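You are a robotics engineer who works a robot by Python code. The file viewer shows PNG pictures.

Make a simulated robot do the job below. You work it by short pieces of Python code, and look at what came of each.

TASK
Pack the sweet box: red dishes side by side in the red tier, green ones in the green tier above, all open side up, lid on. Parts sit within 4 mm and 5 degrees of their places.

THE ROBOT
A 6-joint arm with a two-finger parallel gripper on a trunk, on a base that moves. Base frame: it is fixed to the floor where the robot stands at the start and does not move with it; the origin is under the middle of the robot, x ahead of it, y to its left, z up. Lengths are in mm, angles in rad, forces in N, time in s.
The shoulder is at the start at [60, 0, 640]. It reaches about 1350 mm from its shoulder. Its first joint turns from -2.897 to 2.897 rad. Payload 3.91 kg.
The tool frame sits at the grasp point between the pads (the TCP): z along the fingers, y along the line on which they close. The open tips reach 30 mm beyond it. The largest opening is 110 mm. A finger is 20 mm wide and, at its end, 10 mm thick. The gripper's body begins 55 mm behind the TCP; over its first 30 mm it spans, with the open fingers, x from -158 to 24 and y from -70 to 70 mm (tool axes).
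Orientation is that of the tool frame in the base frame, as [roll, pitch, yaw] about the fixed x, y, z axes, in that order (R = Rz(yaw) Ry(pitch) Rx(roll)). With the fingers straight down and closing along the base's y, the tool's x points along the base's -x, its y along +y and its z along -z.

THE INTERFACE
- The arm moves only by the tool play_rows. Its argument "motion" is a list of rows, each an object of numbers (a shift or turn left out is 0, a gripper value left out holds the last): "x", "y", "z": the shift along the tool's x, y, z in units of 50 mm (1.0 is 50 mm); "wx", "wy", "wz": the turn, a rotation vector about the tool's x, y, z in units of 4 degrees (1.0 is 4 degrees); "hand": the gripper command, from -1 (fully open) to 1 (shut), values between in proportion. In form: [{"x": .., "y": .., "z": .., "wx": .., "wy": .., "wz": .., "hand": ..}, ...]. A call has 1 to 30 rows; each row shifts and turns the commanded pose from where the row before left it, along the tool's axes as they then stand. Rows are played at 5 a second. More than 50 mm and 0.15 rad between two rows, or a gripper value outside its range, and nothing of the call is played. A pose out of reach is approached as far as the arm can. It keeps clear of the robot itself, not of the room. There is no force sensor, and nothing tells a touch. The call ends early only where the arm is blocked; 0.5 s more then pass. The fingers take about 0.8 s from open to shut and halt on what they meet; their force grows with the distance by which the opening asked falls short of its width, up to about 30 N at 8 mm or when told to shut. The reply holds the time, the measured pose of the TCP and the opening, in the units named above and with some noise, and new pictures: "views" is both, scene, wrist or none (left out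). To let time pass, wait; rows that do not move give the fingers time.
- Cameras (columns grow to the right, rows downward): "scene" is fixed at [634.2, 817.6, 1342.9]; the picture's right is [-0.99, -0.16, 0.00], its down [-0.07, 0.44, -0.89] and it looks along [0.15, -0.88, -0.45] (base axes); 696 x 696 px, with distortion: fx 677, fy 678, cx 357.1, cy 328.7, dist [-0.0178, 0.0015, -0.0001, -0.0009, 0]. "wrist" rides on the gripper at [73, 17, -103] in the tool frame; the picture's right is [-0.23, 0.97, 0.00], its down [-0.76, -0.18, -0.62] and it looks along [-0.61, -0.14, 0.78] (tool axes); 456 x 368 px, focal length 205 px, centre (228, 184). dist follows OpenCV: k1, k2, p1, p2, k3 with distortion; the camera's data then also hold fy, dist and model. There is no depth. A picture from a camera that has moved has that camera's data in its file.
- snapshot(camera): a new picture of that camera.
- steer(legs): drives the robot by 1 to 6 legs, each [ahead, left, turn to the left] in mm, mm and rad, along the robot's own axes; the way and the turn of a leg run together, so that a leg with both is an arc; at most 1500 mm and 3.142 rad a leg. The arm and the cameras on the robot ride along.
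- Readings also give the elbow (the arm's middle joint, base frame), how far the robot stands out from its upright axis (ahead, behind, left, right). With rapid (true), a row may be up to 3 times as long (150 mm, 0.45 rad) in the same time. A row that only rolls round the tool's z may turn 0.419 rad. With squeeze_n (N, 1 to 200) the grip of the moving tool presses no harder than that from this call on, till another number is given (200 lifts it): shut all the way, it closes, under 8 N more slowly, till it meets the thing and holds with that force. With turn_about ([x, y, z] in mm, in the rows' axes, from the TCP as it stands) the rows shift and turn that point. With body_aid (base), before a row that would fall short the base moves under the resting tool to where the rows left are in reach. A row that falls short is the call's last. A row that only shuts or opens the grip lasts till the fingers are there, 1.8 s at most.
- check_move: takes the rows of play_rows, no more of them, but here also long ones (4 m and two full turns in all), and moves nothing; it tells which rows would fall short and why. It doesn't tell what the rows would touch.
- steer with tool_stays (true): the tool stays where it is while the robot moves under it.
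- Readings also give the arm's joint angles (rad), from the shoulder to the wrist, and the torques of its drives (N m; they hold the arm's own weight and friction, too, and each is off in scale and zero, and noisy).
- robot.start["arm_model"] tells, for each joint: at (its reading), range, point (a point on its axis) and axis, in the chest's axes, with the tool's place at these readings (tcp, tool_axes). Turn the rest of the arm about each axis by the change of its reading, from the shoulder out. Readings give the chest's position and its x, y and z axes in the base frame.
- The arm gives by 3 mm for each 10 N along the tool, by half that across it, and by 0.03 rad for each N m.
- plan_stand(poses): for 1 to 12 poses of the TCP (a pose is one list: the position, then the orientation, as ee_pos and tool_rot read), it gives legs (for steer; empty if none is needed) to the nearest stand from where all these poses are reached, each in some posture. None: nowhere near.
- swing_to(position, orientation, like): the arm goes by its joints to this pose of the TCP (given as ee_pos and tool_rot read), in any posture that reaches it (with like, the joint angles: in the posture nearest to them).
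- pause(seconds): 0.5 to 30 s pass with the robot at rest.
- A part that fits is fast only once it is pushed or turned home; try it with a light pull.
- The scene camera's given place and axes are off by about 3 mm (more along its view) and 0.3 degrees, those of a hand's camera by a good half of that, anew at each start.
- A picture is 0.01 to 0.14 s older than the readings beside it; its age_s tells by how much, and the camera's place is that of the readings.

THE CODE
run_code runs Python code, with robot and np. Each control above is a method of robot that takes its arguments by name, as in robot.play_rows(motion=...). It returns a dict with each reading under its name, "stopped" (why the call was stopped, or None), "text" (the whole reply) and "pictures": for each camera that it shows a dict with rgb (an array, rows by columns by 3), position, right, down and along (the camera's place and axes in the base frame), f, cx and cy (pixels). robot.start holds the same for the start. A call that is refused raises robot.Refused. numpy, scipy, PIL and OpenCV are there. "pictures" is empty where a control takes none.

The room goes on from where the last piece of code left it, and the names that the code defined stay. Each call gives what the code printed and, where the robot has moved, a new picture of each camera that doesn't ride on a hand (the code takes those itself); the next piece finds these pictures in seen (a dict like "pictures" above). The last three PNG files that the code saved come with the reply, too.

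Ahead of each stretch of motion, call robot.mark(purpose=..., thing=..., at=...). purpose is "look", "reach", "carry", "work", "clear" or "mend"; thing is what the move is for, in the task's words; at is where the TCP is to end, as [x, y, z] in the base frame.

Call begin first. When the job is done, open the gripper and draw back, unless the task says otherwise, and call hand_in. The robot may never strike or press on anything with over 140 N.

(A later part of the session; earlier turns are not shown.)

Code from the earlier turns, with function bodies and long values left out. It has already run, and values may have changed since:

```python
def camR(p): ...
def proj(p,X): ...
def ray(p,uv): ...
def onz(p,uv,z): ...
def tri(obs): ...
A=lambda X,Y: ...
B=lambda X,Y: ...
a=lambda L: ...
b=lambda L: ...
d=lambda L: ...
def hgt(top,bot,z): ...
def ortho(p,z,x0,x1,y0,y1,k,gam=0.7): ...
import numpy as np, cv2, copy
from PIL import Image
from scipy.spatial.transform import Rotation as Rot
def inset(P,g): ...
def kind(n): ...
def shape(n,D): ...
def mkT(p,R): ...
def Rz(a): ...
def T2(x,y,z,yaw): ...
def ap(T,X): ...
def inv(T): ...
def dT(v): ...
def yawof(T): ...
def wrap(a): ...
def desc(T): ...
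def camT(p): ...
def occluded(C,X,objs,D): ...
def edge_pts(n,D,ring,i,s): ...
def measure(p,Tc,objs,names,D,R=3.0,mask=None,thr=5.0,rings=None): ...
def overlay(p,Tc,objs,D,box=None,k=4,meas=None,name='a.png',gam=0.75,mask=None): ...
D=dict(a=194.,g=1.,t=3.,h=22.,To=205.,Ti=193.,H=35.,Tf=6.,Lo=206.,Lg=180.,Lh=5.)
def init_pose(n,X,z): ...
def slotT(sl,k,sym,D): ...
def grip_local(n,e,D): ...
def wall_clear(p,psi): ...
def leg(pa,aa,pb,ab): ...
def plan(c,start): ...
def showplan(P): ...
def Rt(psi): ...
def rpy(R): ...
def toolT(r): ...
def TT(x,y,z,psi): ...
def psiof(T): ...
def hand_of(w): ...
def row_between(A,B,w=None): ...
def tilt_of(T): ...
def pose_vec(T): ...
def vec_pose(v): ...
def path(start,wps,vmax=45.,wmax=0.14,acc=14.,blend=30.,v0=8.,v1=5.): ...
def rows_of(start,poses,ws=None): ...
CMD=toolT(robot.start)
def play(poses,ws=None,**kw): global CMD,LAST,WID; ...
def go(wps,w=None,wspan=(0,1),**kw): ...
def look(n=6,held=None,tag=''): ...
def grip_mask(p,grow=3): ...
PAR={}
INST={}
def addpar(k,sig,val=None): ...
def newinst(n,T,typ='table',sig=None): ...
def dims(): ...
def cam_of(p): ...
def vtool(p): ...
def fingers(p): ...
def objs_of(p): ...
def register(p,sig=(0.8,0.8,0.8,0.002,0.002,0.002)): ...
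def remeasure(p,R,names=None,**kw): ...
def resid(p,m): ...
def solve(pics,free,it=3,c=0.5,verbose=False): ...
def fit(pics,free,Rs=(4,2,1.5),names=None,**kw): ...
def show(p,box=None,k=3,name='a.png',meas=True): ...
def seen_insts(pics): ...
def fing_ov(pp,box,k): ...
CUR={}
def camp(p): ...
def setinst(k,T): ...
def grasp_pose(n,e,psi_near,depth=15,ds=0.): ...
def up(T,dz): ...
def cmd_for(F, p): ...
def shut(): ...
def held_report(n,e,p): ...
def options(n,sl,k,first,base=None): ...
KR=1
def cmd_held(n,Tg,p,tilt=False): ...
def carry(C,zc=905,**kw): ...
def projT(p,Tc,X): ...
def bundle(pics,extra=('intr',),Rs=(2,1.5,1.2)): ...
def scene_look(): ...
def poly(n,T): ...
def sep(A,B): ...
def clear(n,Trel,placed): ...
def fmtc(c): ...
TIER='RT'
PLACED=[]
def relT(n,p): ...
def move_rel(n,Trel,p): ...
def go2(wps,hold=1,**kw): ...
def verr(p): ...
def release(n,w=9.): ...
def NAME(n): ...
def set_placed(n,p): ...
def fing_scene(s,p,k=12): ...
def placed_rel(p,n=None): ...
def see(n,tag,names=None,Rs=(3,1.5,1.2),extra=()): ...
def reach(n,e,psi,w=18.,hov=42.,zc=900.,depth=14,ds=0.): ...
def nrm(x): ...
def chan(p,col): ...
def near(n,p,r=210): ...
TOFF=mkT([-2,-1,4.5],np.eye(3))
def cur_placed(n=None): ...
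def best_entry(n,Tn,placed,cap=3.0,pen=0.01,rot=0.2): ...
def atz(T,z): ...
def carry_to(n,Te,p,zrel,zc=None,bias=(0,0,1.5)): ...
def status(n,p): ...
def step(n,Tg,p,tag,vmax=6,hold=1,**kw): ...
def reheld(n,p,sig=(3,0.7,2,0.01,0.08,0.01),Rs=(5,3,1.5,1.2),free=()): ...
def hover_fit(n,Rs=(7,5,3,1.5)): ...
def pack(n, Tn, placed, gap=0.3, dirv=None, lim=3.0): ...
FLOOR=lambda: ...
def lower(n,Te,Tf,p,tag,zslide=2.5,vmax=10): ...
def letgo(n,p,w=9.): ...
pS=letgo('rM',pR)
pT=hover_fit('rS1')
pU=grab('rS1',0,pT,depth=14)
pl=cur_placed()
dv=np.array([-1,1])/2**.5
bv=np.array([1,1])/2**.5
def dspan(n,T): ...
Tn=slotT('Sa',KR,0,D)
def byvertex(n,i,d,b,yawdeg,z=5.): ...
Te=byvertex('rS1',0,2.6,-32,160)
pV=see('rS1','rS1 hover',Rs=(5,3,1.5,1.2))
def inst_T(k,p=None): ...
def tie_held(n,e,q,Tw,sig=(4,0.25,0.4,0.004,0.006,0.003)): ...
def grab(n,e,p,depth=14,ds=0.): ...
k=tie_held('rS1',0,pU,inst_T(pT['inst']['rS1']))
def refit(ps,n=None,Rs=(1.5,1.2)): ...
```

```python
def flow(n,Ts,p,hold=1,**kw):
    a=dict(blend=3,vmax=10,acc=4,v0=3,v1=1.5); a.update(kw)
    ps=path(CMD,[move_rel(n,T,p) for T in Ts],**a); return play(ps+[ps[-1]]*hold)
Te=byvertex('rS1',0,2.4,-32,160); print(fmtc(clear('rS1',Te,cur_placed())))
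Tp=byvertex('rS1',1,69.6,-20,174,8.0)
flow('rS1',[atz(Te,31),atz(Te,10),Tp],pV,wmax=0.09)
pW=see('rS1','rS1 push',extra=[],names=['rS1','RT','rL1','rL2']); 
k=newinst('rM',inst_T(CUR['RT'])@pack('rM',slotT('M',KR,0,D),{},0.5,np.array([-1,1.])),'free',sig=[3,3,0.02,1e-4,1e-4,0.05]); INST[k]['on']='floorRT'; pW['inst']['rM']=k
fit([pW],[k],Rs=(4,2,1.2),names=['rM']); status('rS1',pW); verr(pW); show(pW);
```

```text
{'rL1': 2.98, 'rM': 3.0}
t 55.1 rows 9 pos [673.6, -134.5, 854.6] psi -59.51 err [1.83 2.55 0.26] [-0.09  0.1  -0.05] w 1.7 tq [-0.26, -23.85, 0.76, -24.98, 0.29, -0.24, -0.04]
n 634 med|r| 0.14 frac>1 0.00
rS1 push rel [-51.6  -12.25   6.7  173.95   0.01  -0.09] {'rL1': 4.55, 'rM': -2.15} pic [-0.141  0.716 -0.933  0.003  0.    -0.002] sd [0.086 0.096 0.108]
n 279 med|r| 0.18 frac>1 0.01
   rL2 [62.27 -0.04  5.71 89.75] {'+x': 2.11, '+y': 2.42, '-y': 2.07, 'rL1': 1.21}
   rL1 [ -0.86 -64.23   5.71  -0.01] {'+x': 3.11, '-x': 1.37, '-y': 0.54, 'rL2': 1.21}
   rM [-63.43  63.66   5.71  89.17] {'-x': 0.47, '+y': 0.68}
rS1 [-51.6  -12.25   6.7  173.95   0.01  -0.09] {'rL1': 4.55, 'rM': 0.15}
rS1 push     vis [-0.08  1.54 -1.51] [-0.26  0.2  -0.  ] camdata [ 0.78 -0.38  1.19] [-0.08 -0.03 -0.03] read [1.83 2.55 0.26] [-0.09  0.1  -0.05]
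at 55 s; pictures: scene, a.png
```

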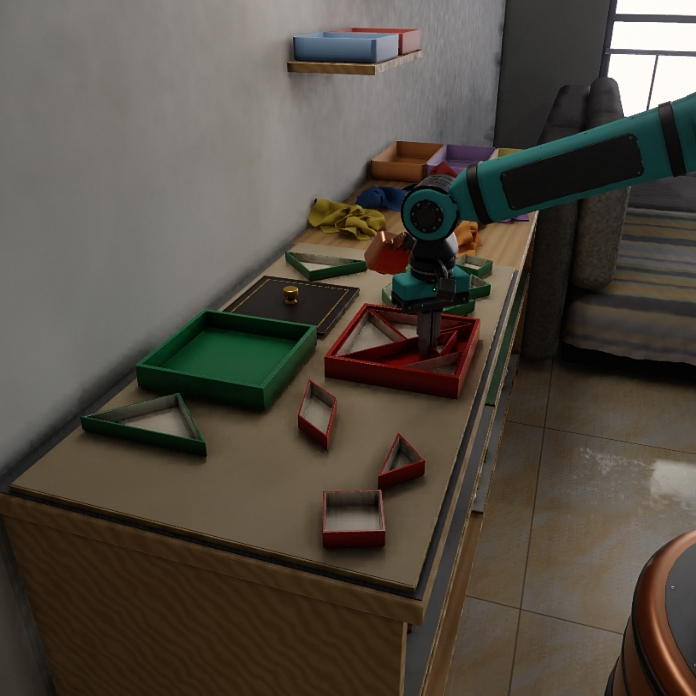

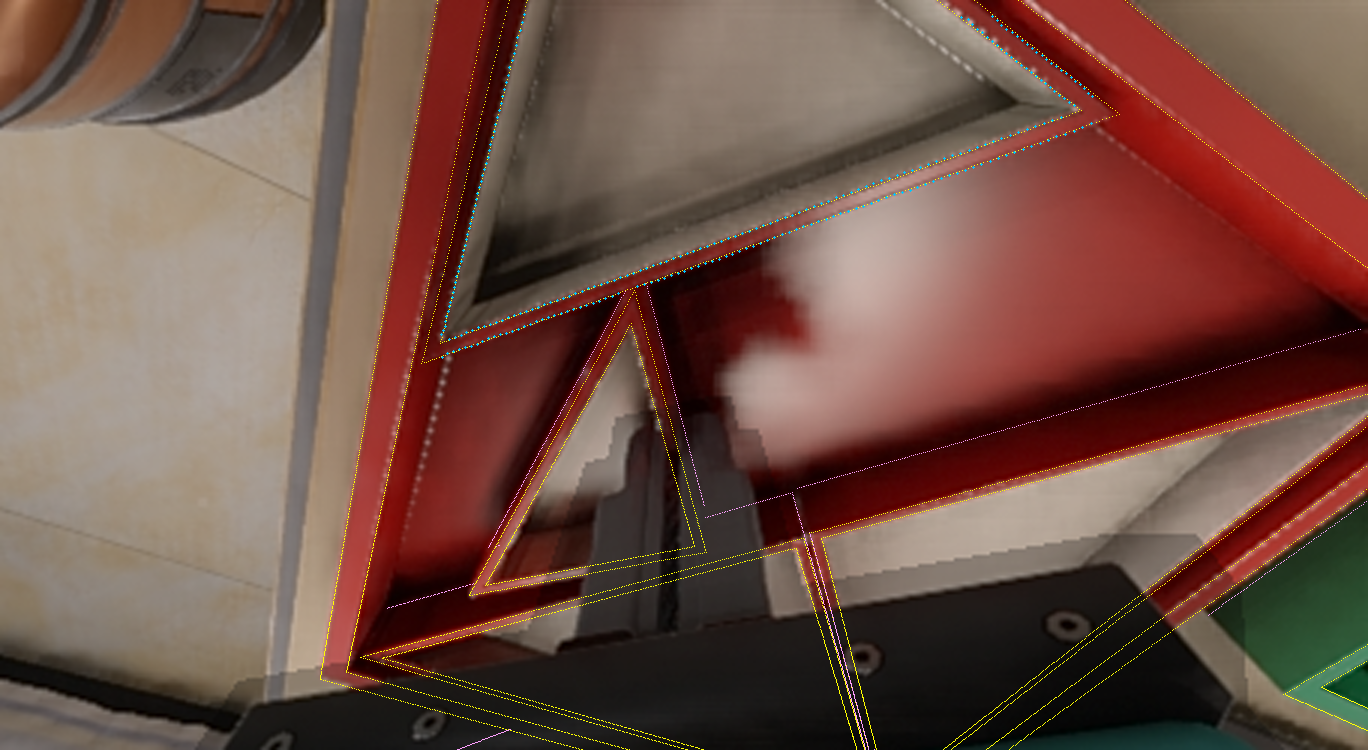

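```python
def renew(ms,p,Ts={},Rs=(4,2,1.2),n=None):
    ks=[]
    for m in ms:
        T=inst_T(CUR[m]) if m not in Ts else inst_T(CUR[TIER])@Ts[m]; T[2,3]=inst_T(CUR[TIER])[2,3]+D['Tf']
        k=newinst(m,T,'free',sig=[1.5,1.5,0.02,1e-4,1e-4,0.02]); INST[k]['on']='floor'+TIER; p['inst'][m]=k; ks.append(k)
    fit([p],ks+[p['key']],Rs=Rs,names=[TIER]+PLACED+([n] if n and n not in PLACED else []))
    for m in PLACED: print('   span',m,dspan(m,relT(m,p)))
flow('rS1',[byvertex('rS1',1,69.7,-2,177,7.5),byvertex('rS1',1,69.7,6,178,7.5),byvertex('rS1',0,-2.0,38,180,7.5)],pW,vmax=12,blend=1)
pX=see('rS1','rS1 push2',names=['rS1','RT']); renew(['rM','rL1','rL2'],pX,n='rS1'); status('rS1',pX); print(dspan('rS1',relT('rS1',pX))); verr(pX); show(pX);
```

```text
t 57.3 rows 10 pos [724.9, -104.3, 854.9] psi -53.72 err [-0.12  0.92 -0.23] [-0.36  0.03  0.06] w 1.7 tq [-0.47, -26.26, 0.69, -25.59, 0.15, -0.27, -0.01]
n 593 med|r| 0.24 frac>1 0.13
rS1 push2 rel [  -4.35   23.96    7.78 -179.99    0.      0.02] {'rL2': -2.03, 'rL1': -1.09, 'rM': 4.63} pic [ 0.269  0.158 -0.75  -0.     0.     0.   ] sd [0.208 0.147 0.094]
n 1010 med|r| 0.17 frac>1 0.03
   span rL2 (np.float64(-133.97), np.float64(-1.65))
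   span rL1 (np.float64(-133.9), np.float64(-1.58))
   span rM (np.float64(69.54), np.float64(135.16))
   rL2 [64.4  -0.7   5.71 89.79] {'+x': 0.04, '+y': 3.06, '-y': 1.43, 'rL1': -0.97}
   rL1 [  1.92 -63.34   5.71   0.44] {'+x': 0.09, '-x': 4.4, '-y': 0.74, 'rL2': -0.97}
   rM [-64.4   64.71   5.72  89.94] {'-x': 0.32, '+y': 0.05}
rS1 [  -4.43   24.61    7.82 -179.9    -0.21    0.24] {'rL2': 0.48, 'rL1': 0.41, 'rM': 5.98}
(np.float64(-1.22), np.float64(63.59))
rS1 push2    vis [-2.36  1.27 -1.21] [-0.16 -0.16 -0.16] camdata [-1.68 -0.85  1.27] [-0.16  0.07 -0.01] read [-0.12  0.92 -0.23] [-0.36  0.03  0.06]
at 57 s; pictures: scene, a.png
```

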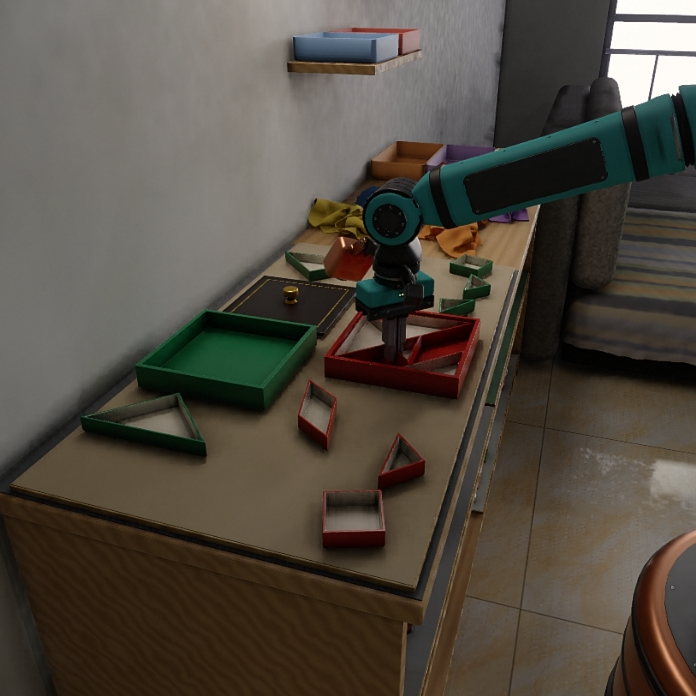

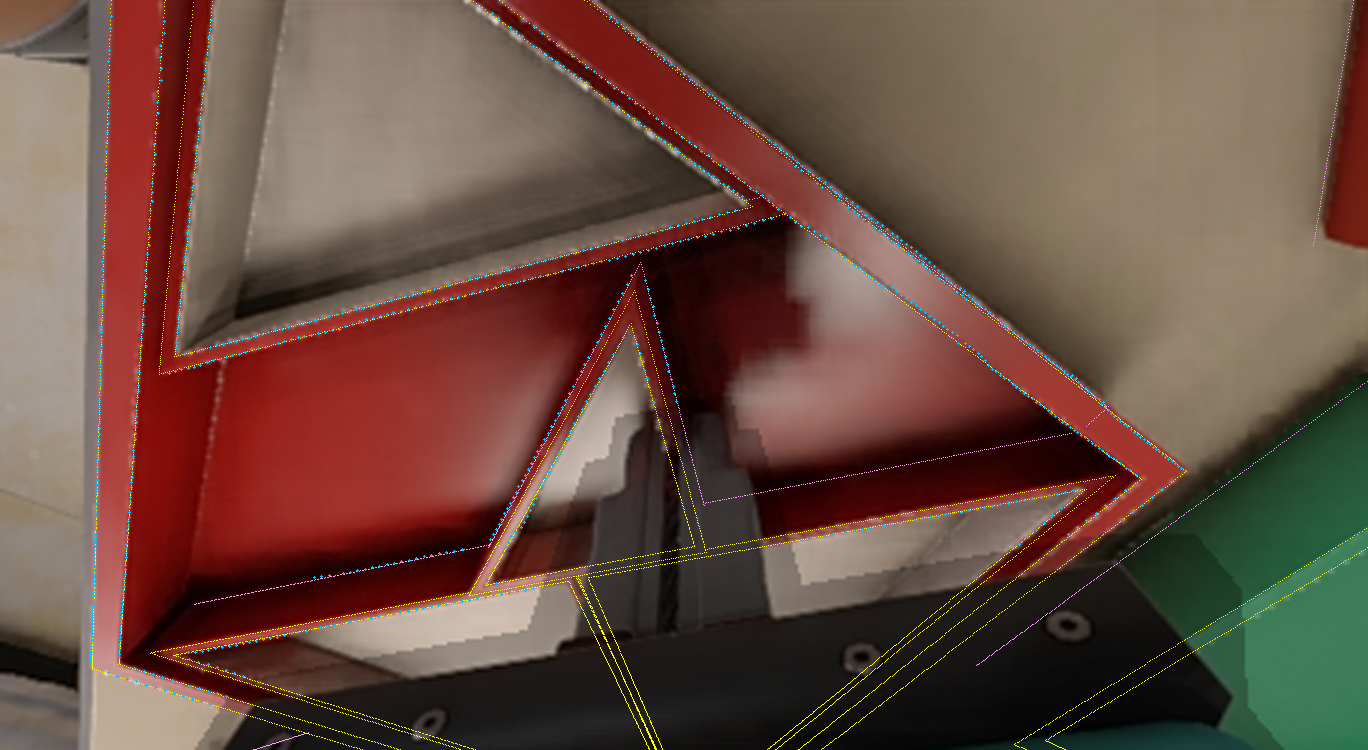

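```python
flow('rS1',[byvertex('rS1',0,1.5,15,180,7.8),byvertex('rS1',0,1.0,-55,180,7.6),byvertex('rS1',0,0.0,-69.3,180,6.2)],pX,vmax=24,acc=7,v0=6,v1=1.5)
pY=see('rS1','rS1 down'); print(dspan('rS1',relT('rS1',pY)),(poly('rS1',relT('rS1',pY))@bv).round(1)); verr(pY); show(pY);
```

```text
t 59.3 rows 9 pos [639.4, -165.8, 855.3] psi -53.72 err [-0.27  1.04  1.78] [-0.26  0.03  0.06] w 1.7 tq [-0.25, -21.94, 1.15, -24.8, 0.19, -0.15, -0.07]
n 744 med|r| 0.28 frac>1 0.06
rS1 down rel [-78.56 -47.84   8.44 179.98   0.15   0.15] {'-x': 2.15, '-y': 2.24, 'rL1': 2.14, 'rM': 5.46} pic [ 1.154  1.187  0.224 -0.001  0.004 -0.001] sd [0.098 0.147 0.176]
(np.float64(0.03), np.float64(64.73)) [ -67.7  -67.7 -132.4]
rS1 down     vis [-0.88  2.16  0.96] [-0.19 -0.02  0.18] camdata [-1.19 -0.15  2.5 ] [-0.01 -0.01 -0.06] read [-0.27  1.04  1.78] [-0.26  0.03  0.06]
at 59 s; pictures: scene, a.png
```

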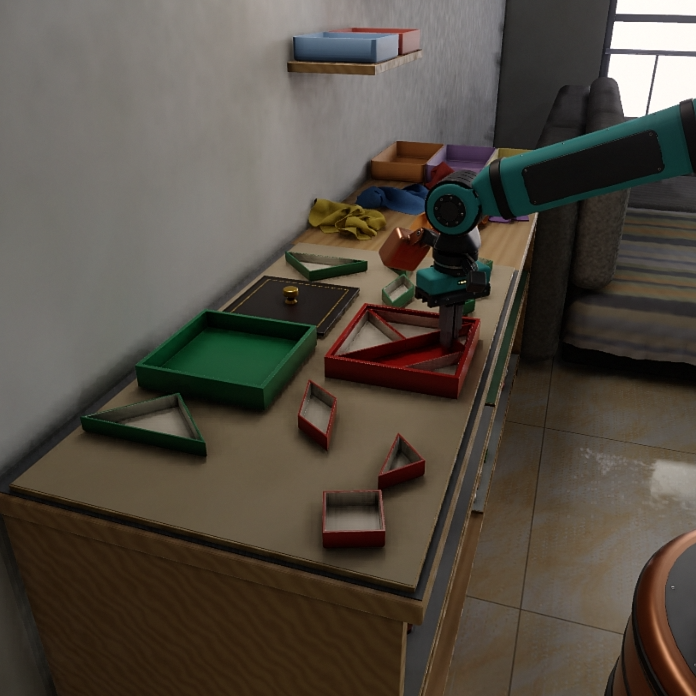

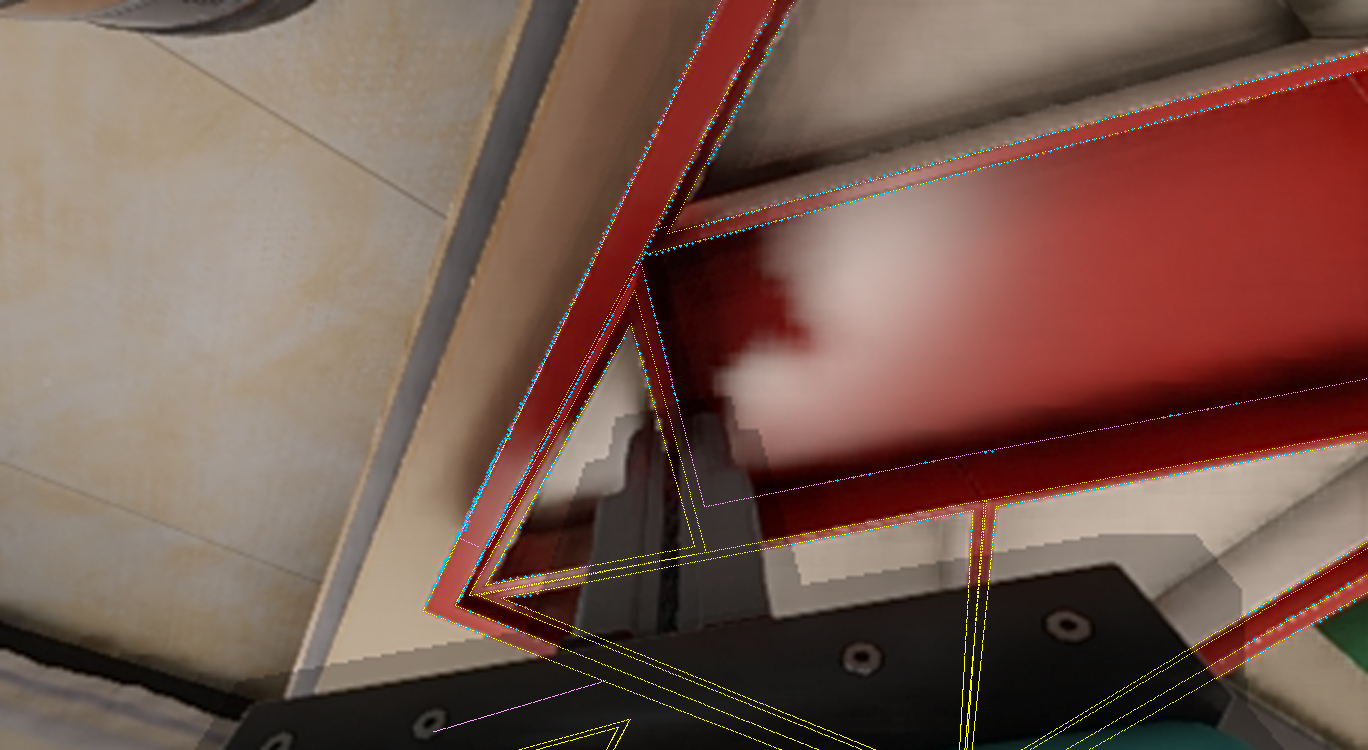

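```python
def release(n,w=9.):
    robot.mark(purpose='clear',thing=NAME(n),at=up(CMD,45)[:3,3].round().tolist())
    play([CMD,CMD],[5.5,w])
play([move_rel('rS1',byvertex('rS1',0,0.0,-69.9,180,6.0),pY)]*2)
pZ=see('rS1','rS1 down2'); print((poly('rS1',relT('rS1',pZ))@bv).round(1)); verr(pZ)
pa=letgo('rS1',pZ); print(dspan('rS1',relT('rS1',pa)),(poly('rS1',relT('rS1',pa))@bv).round(1)); verr(pa)
Image.fromarray(np.hstack([show(pZ,(130,60,280,220),5,None),show(pa,(130,60,280,220),5,None)])).save('a.png')
```

```text
t 59.8 rows 2 pos [637.4, -165.2, 852.9] psi -53.78 err [-0.52  2.97  1.82] [-0.34  0.19  0.03] w 1.7 tq [1.65, -20.62, 1.07, -21.7, -0.49, -0.02, -0.12]
n 688 med|r| 0.27 frac>1 0.02
rS1 down2 rel [-79.97 -48.13   6.76 179.95   0.18  -0.09] {'-x': 0.72, '-y': 1.95, 'rL1': 2.92, 'rM': 5.45} pic [-1.06   1.454  0.451 -0.001  0.004 -0.001] sd [0.101 0.15  0.181]
[ -68.9  -68.9 -133.6]
rS1 down2    vis [-0.56  3.26  1.76] [-0.24  0.22  0.17] camdata [1.34 0.68 3.08] [-0.1   0.23 -0.09] read [-0.52  2.97  1.82] [-0.34  0.19  0.03]
t 60.6 rows 2 pos [637.1, -167.6, 852.4] psi -53.72 err [-0.82  0.57  1.32] [-0.28 -0.18  0.05] w 9.5 tq [-0.58, -21.97, 0.81, -24.75, 0.17, -0.26, -0.02]
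n 763 med|r| 0.29 frac>1 0.02
rS1 free rel [ -80.32  -46.22    5.71 -176.65    0.     -0.  ] {'-x': -2.23, '-y': 3.04, 'rL1': 2.53, 'rM': 5.16} pic [-0.145  1.306  0.475 -0.     0.003 -0.   ] sd [0.1   0.151 0.184]
(np.float64(-0.05), np.float64(68.31)) [ -66.6  -70.3 -131.1]
rS1 free     vis [-1.27  2.15  0.3 ] [-0.32 -0.13  0.21] camdata [-0.28 -0.28  1.59] [-0.2  -0.16  0.03] read [-0.82  0.57  1.32] [-0.28 -0.18  0.05]
at 61 s; pictures: scene, a.png
```

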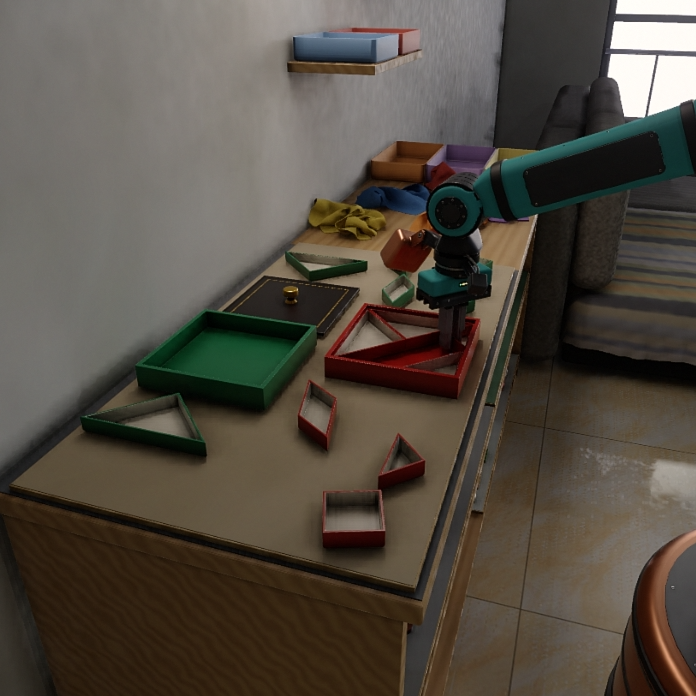

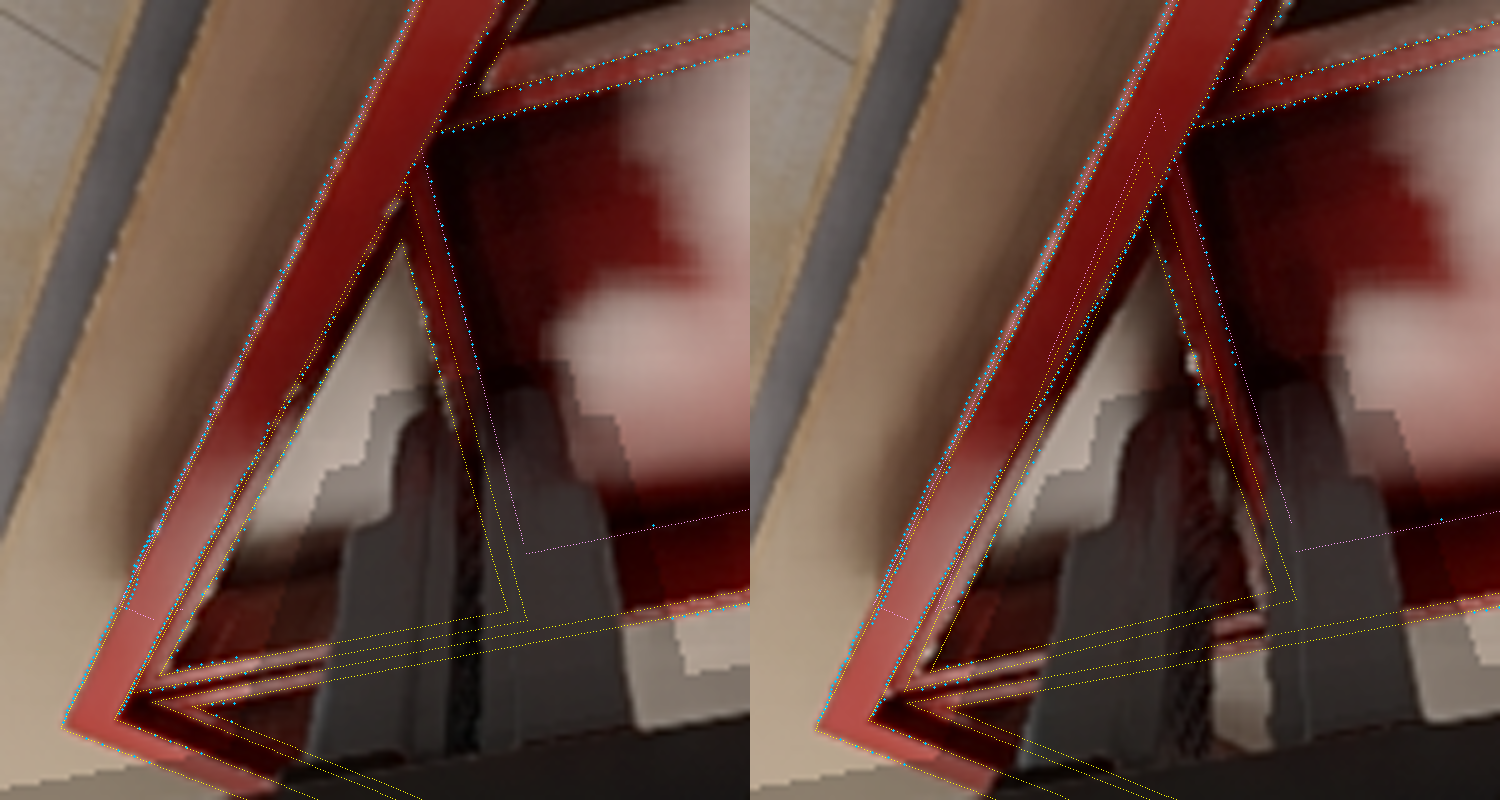

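```python
k=CUR['rS1']; PAR[k][:]=0
fit([pa],[k,pa['key']],Rs=(2.5,1.5,1.2),names=[TIER]+PLACED,rings=lambda n,r:(r=='in' or kind(n)=='T')); status(None,pa); print((poly('rS1',relT('rS1',pa))@bv).round(1))
c1=show(pa,(130,60,280,220),4,None)
reach('rP',2,-87,w=16)
pb=hover_fit('rP'); verr(pb); show(pb); Image.fromarray(c1).save('b.png')
```

```text
n 649 med|r| 0.29 frac>1 0.01
   rL2 [64.4  -0.7   5.71 89.79] {'+x': 0.04, '+y': 3.06, '-y': 1.43, 'rL1': -0.97}
   rL1 [  1.92 -63.34   5.71   0.44] {'+x': 0.09, '-x': 4.4, '-y': 0.74, 'rL2': -0.97, 'rS1': 2.82}
   rM [-64.4   64.71   5.72  89.94] {'-x': 0.32, '+y': 0.05, 'rS1': 5.7}
   rS1 [ -79.93  -48.34    5.71 -179.84] {'-x': 0.68, '-y': 1.69, 'rL1': 2.82, 'rM': 5.7}
[ -69.   -69.1 -133.6]
t 63.3 rows 11 pos [785.6, 60.1, 888.2] psi -86.84 err [-0.13 -0.12 -1.62] [ 0.14  0.06 -0.09] w 15.5 tq [-0.63, -28.97, 1.06, -25.79, 0.11, -0.03, -0.02]
n 371 med|r| 0.14 frac>1 0.02
n 370 med|r| 0.14 frac>1 0.02
rP moved by [-1.01  0.6   0.    0.46] pic [ 0.004 -0.004 -0.513  0.    -0.    -0.   ]
hover rP     vis [-1.61  0.01 -2.  ] [ 0.04  0.09 -0.16] camdata [-1.53 -1.38  0.28] [ 0.13  0.04 -0.15] read [-0.13 -0.12 -1.62] [ 0.14  0.06 -0.09]
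at 63 s; pictures: scene, a.png, b.png
```

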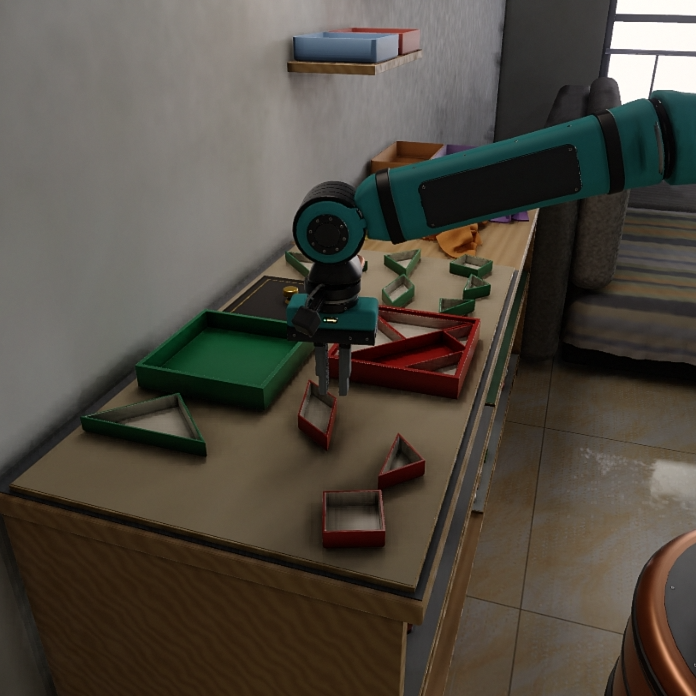

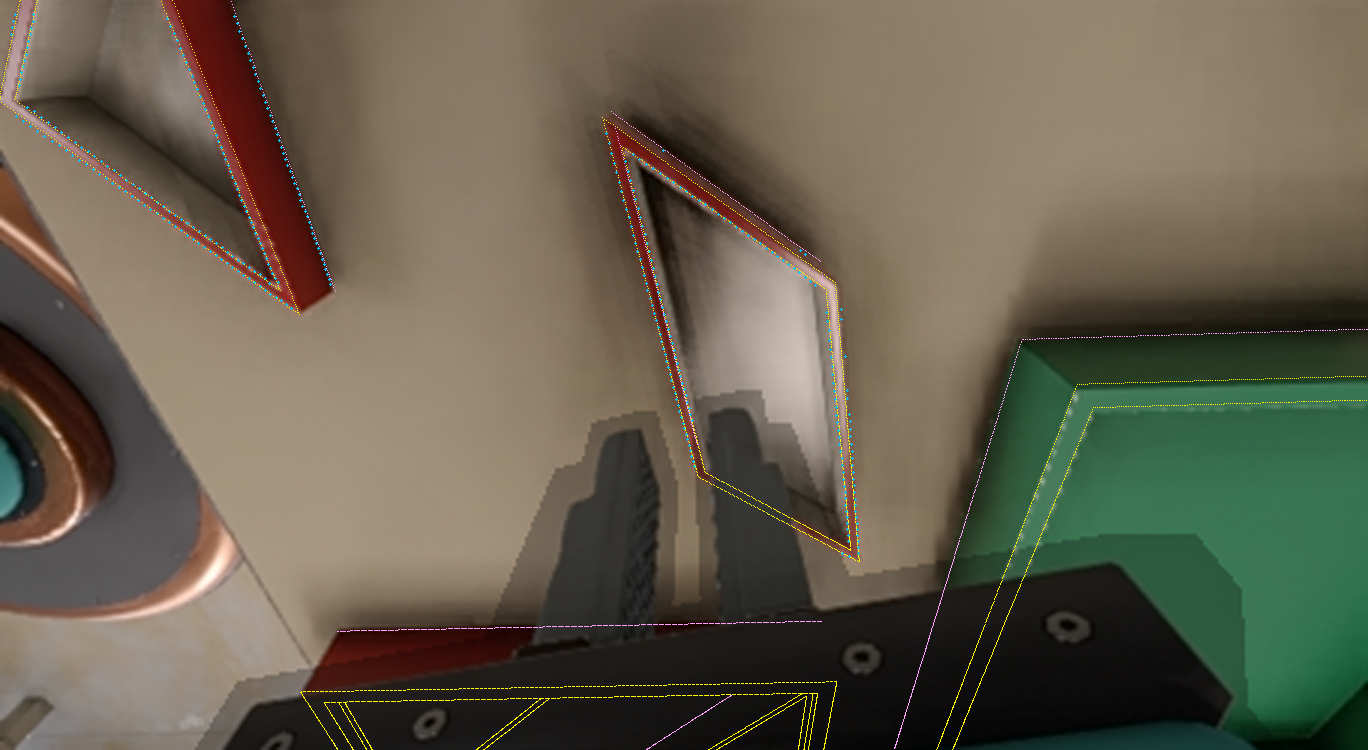

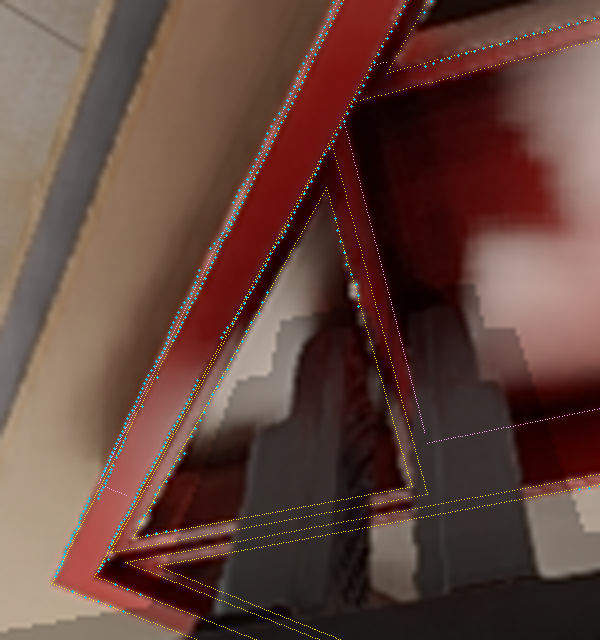

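```python
pc=grab('rP',2,pb,depth=14,ds=-11)
Tn=slotT('P',KR,0,D); pl=cur_placed()
Te=Tn.copy(); Te[:2,3]+=-4*bv; Te[:2,3]+=dv*(34.0-np.mean(dspan('rP',Te))); print(desc(Tn),fmtc(clear('rP',Tn,pl)),desc(Te),fmtc(clear('rP',Te,pl)))
carry_to('rP',Te,pc,D['H']+5,zc=900,bias=(-1,1,0.3))
pd_=see('rP','rP hover',Rs=(4,2,1.2)); verr(pd_); refit([pd_,pV][:1],'rP'); status('rP',pd_)
Image.fromarray(np.vstack([show(pc,name=None),show(pd_,name=None)])).save('a.png')
```

```text
shift [ -0.1  11.4 -40. ] 0.4
t 65.2 rows 7 pos [785.2, 73.5, 848.2] psi -86.49 err [-0.47  1.89 -1.62] [ 0.07 -0.06  0.09] w 2.3 tq [-0.29, -30.02, 0.93, -24.75, 0.21, -0.2, -0.04]
n 245 med|r| 0.20 frac>1 0.09
n 146 med|r| 0.18 frac>1 0.00
[ 0.426 -0.173  0.034  0.     0.     0.   ]
rim point in finger frame [-11.66  -0.17  15.99] depth 14.0 wall yaw 0.01 tilt [-0.01  0.03]
rP shut      vis [-1.48  1.16 -2.08] [ 0.29 -0.18  0.21] camdata [-0.86  0.68  0.27] [ 0.22 -0.15  0.04] read [-0.47  1.89 -1.62] [ 0.07 -0.06  0.09]
[23.91 71.73  5.   90.    0.    0.  ] {'+x': 2.24, '+y': 1.03, 'rL2': 2.75, 'rM': 2.77} [20.95 69.03  5.   90.    0.    0.  ] {'+x': 5.2, '+y': 3.73, 'rL2': 2.92, 'rM': 2.58}
t 68.6 rows 16 pos [723.1, -94.5, 885.6] psi -8.80 err [-0.48  0.99  0.81] [-0.24  0.12  0.16] w 2.3 tq [0.3, -26.57, 0.9, -25.63, 0.27, -0.28, -0.06]
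n 916 med|r| 0.26 frac>1 0.03
rP hover rel [20.35 68.58 35.91 89.84 -0.16  0.18] {'+x': 5.74, '+y': 4.11, 'rL2': 3.03, 'rM': 2.37} pic [-1.028  0.024 -0.452 -0.004 -0.004  0.003] sd [0.157 0.112 0.195]
rP hover     vis [-1.81  0.8  -1.05] [-0.15 -0.17 -0.14] camdata [0.6  0.58 1.18] [-0.23  0.07  0.06] read [-0.48  0.99  0.81] [-0.24  0.12  0.16]
n 937 med|r| 0.15 frac>1 0.01
   rL2 [64.41 -1.66  5.71 89.86] {'+x': 0.16, '+y': 3.98, '-y': 0.51, 'rL1': 0.41}
   rL1 [  1.45 -64.5    5.71  -0.08] {'+x': 0.84, '-x': 3.65, '-y': 0.16, 'rL2': 0.41, 'rS1': 2.32}
   rM [-63.62  64.73   5.71  89.77] {'-x': 0.92, '+y': -0.06, 'rS1': 6.49}
   rS1 [-79.97 -49.17   5.71 179.62] {'-x': 0.46, '-y': 0.99, 'rL1': 2.32, 'rM': 6.49}
rP [20.68 68.07 36.74 89.71 -0.04 -0.12] {'+x': 5.35, '+y': 4.58, 'rL2': 2.9, 'rM': 2.29}
at 69 s; pictures: scene, a.png
```

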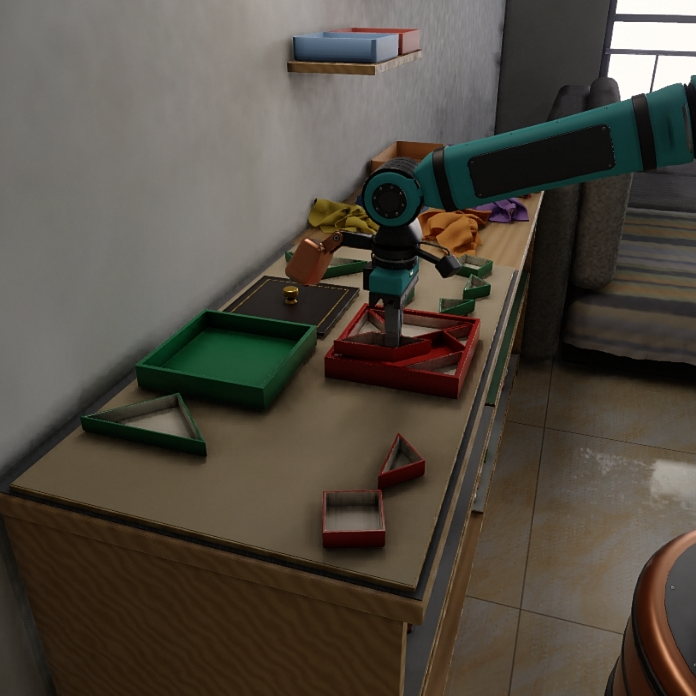

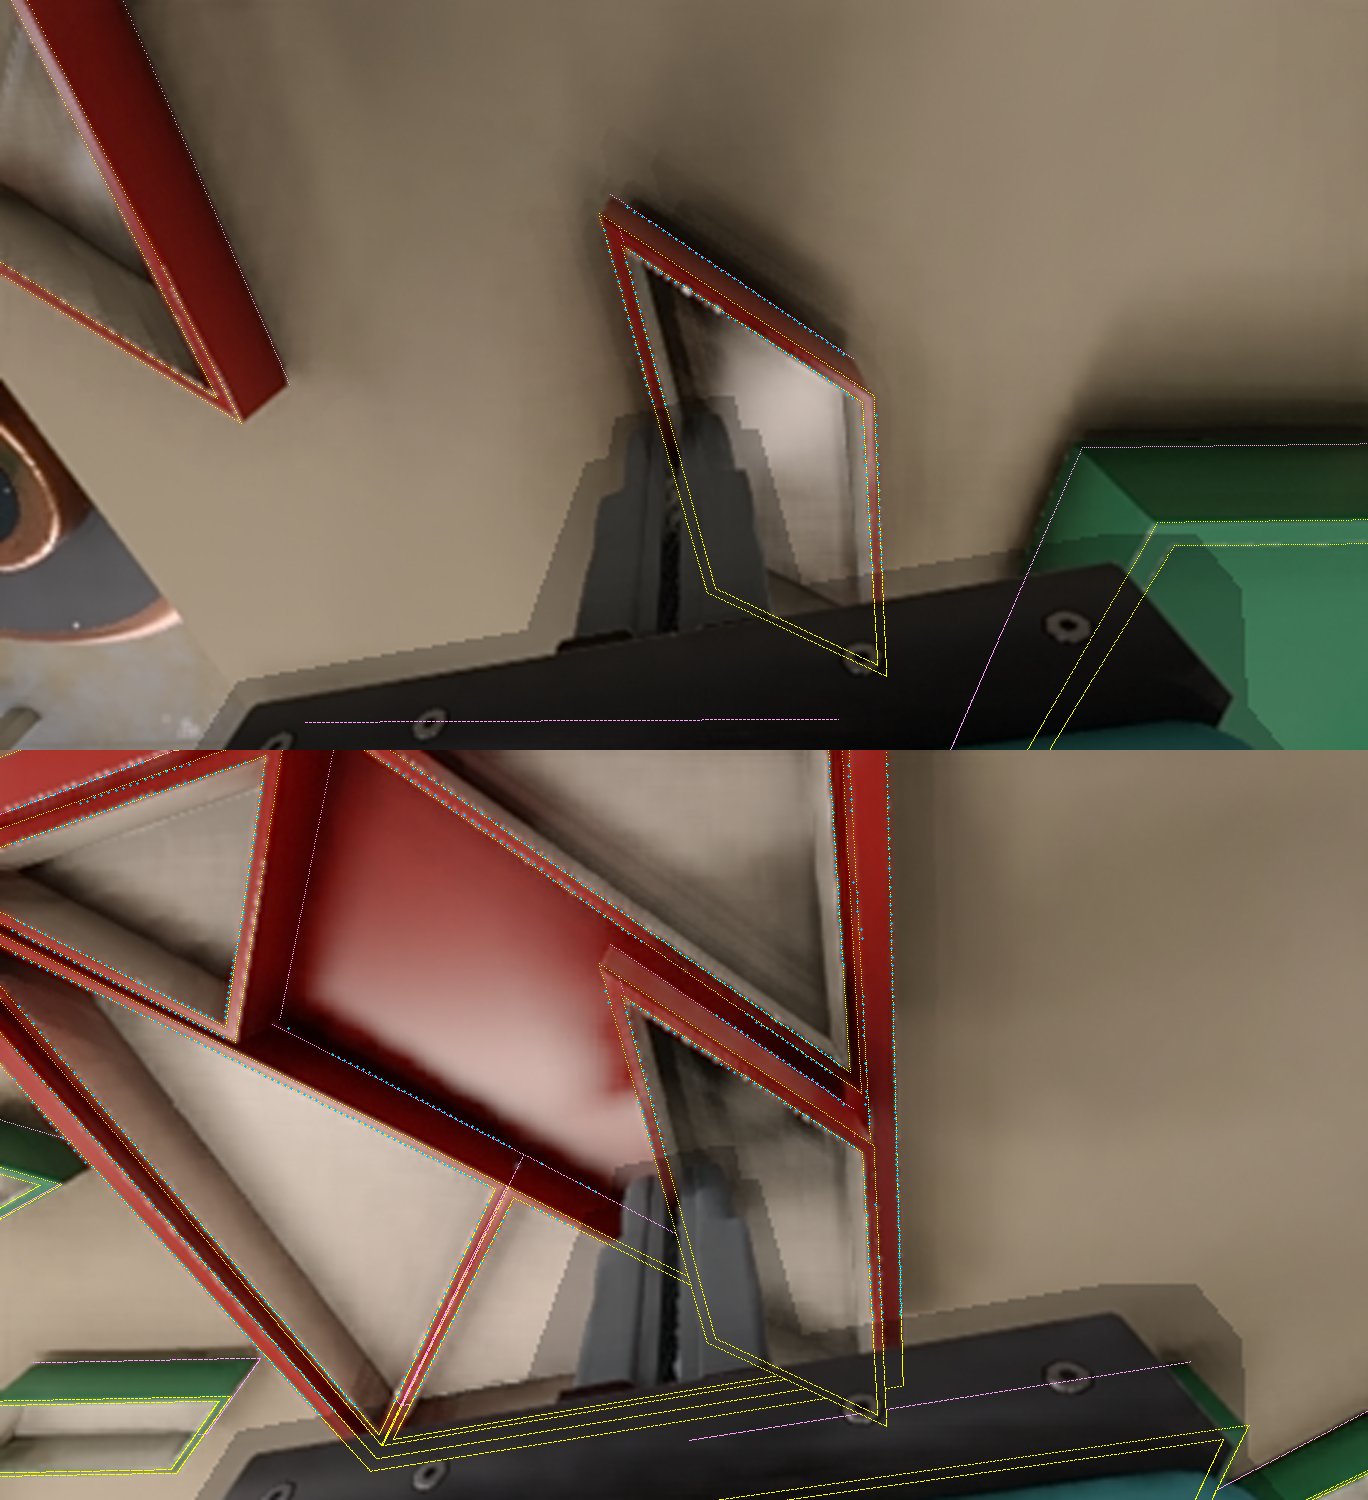

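```python
Te=T2(20.9,67.9,5,np.pi/2); Tf=T2(24.2,72.0,5,np.pi/2); print(fmtc(clear('rP',Te,cur_placed())),fmtc(clear('rP',Tf,cur_placed())))
def lower(n,Te,Tf,p,tag,zend=0.6,vmax=11):
    T=relT(n,p); zf=FLOOR()
    flow(n,[atz(Te,T[2,3]-3.0),atz(Te,zf+4.5),atz(Tf,zf+zend)],p,vmax=vmax,blend=2.5,v1=1.5)
    q=see(n,tag,Rs=(2.5,1.5,1.2)); verr(q); return q
pe=lower('rP',Te,Tf,pd_,'rP down'); show(pe);
```

```text
{'+x': 5.25, '+y': 4.86, 'rL2': 2.81, 'rM': 2.63} {'+x': 1.95, '+y': 0.76, 'rL2': 3.39, 'rM': 2.05}
t 70.2 rows 7 pos [727.6, -91.7, 855.4] psi -8.34 err [-0.14  0.5   1.04] [-0.07  0.01  0.23] w 2.3 tq [-0.26, -26.95, 1.02, -25.1, 0.35, -0.21, -0.09]
n 821 med|r| 0.15 frac>1 0.01
rP down rel [23.49 71.44  6.91 90.18  0.08 -0.16] {'+x': 2.73, '+y': 1.1, 'rL2': 3.49, 'rM': 1.95} pic [ 0.806  0.357  0.293  0.004 -0.001 -0.002] sd [0.101 0.057 0.154]
rP down      vis [-2.2  -0.46  0.31] [-0.11  0.19  0.04] camdata [-1.62 -1.02  1.78] [ 0.12 -0.03  0.04] read [-0.14  0.5   1.04] [-0.07  0.01  0.23]
at 70 s; pictures: scene, a.png
```

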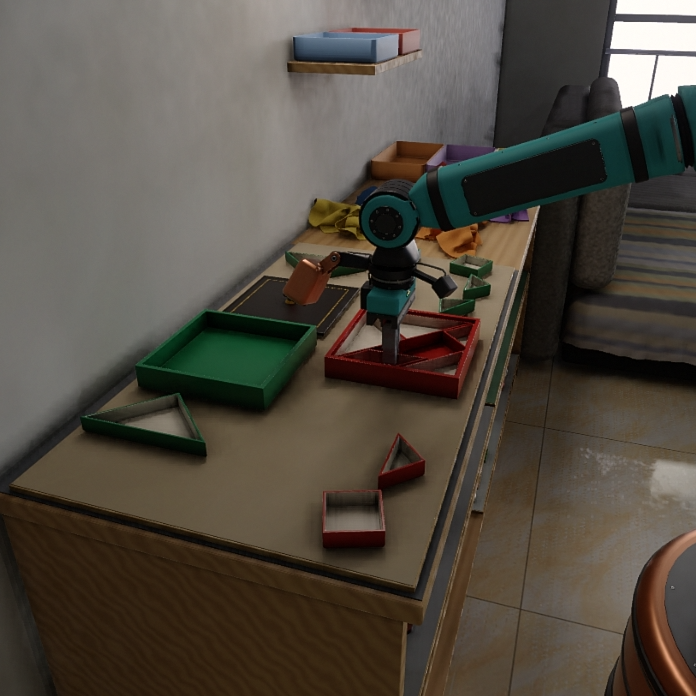

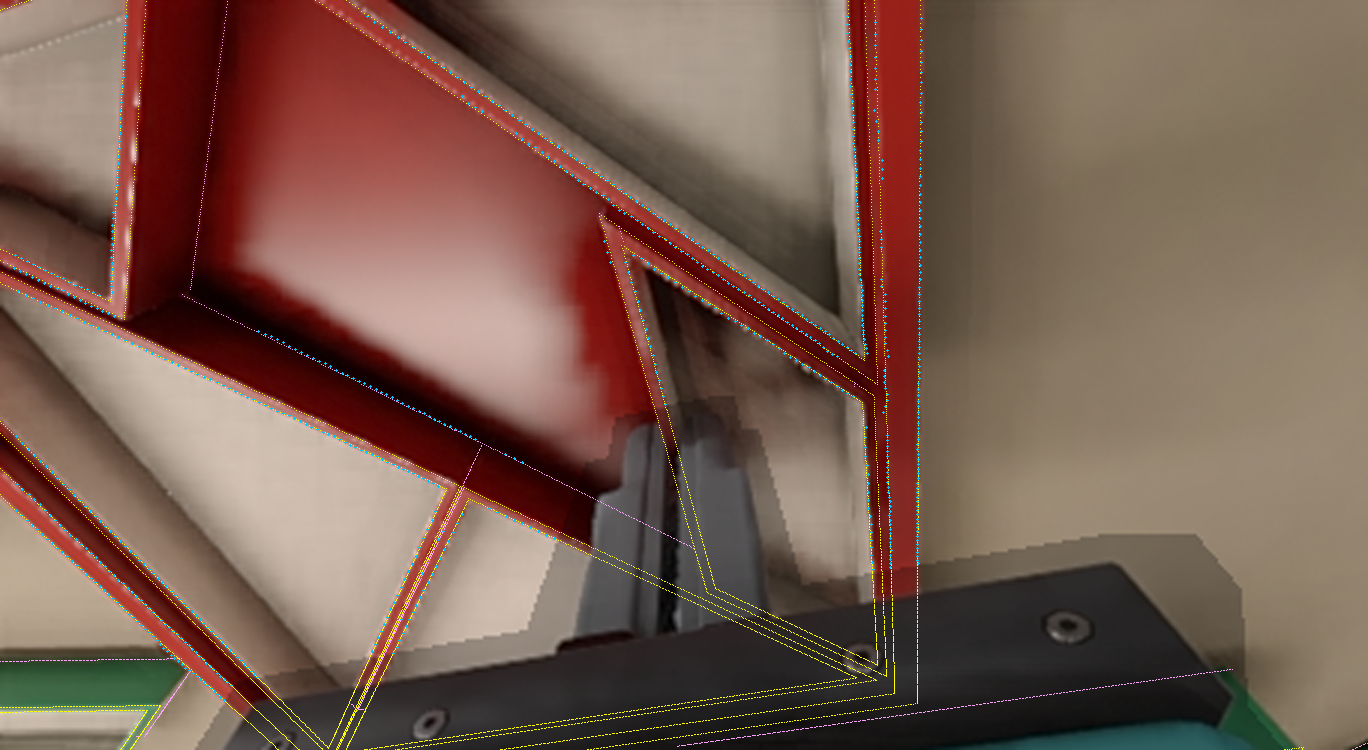

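```python
RIN=lambda n,r:(r=='in' or kind(n)=='T')
def letgo(n,p,w=9.):
    release(n,w); T0=relT(n,p); k=set_placed(n,p)
    q=register(look(tag=n+' free'),sig=(1.5,1.5,1.5,.003,.003,.003))
    fit([q],[q['key']],Rs=(3,1.5),names=[m for m in [TIER]+PLACED if m!=n])
    fit([q],[k],Rs=(5,3,1.5),names=[n],rings=RIN)
    fit([q],[k,q['key']],Rs=(1.2,),names=[TIER]+PLACED)
    T=relT(n,q); print(n,'free',desc(T),'moved',(T[:2,3]-T0[:2,3]).round(2),fmtc(clear(n,T,placed_rel(q,n)))); return q
pf=letgo('rP',pe); show(pf);
```

```text
t 71.0 rows 2 pos [728.0, -91.9, 855.1] psi -8.34 err [0.26 0.3  0.74] [-0.07  0.01  0.23] w 8.7 tq [-0.11, -26.33, 0.9, -25.34, 0.38, -0.26, -0.05]
n 766 med|r| 0.17 frac>1 0.03
n 71 med|r| 0.14 frac>1 0.00
n 826 med|r| 0.17 frac>1 0.01
rP free [23.98 71.77  5.71 90.59  0.   -0.  ] moved [0.49 0.33] {'+x': 2.42, '+y': 0.28, 'rL2': 3.38, 'rM': 2.07}
at 71 s; pictures: scene, a.png
```

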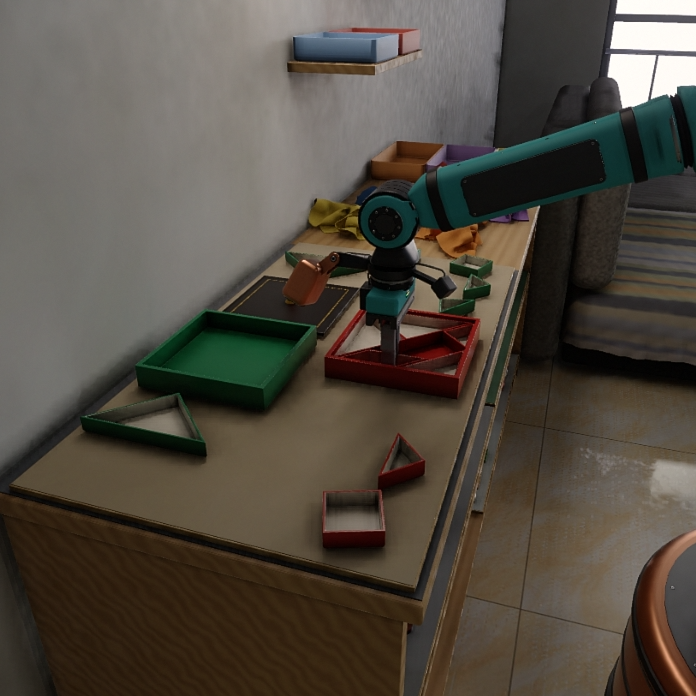

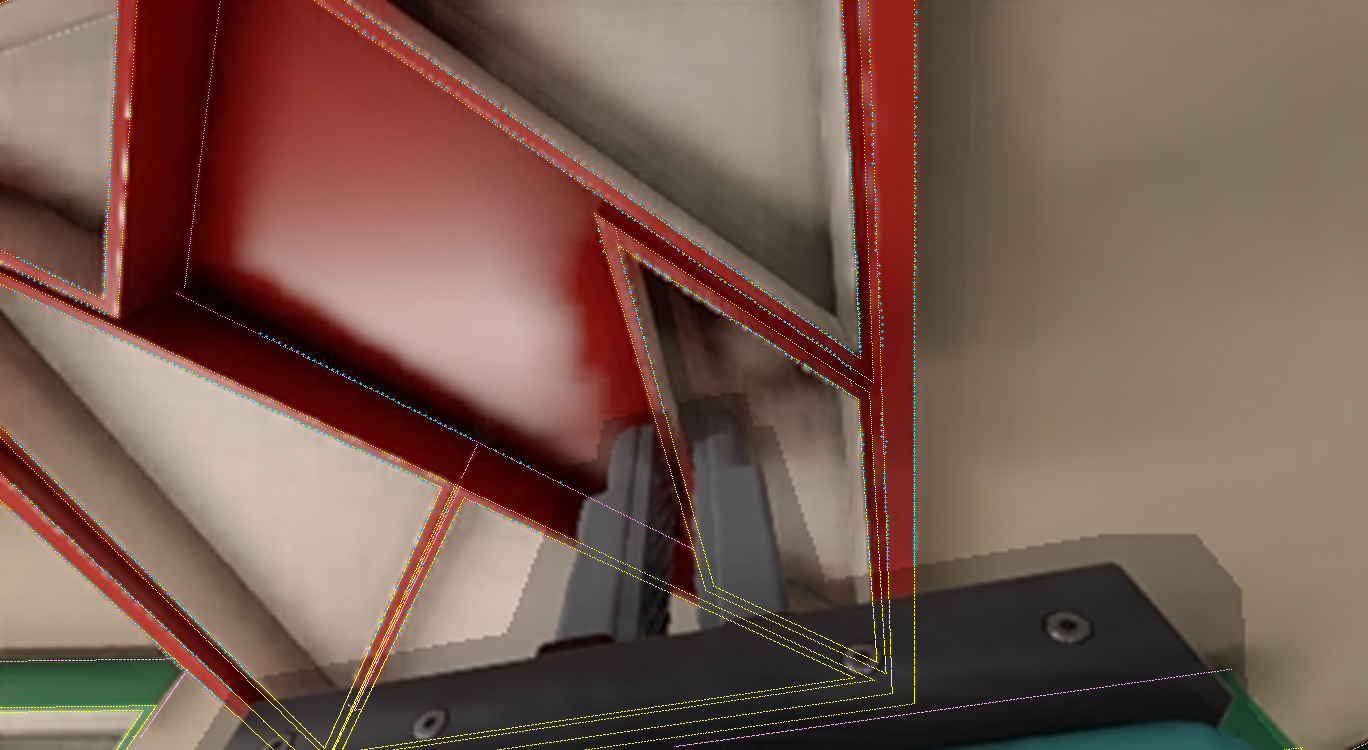

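```python
reach('rS2',2,36,w=16)
pg=hover_fit('rS2'); verr(pg); show(pg);
```

```text
t 74.5 rows 11 pos [671.1, 168.8, 889.1] psi 36.47 err [-0.26  1.2  -0.72] [0.28 0.09 0.42] w 16.1 tq [0.3, -23.57, 0.89, -25.3, 0.4, -0.33, -0.07]
n 129 med|r| 0.23 frac>1 0.00
n 128 med|r| 0.20 frac>1 0.00
rS2 moved by [0.99 0.68 0.   0.42] pic [ 0.003 -0.002  0.676 -0.     0.    -0.   ]
hover rS2    vis [-2.04 -0.69 -1.64] [0.25 0.11 0.29] camdata [-0.91  0.15 -0.54] [0.34 0.14 0.24] read [-0.26  1.2  -0.72] [0.28 0.09 0.42]
at 74 s; pictures: scene, a.png
```

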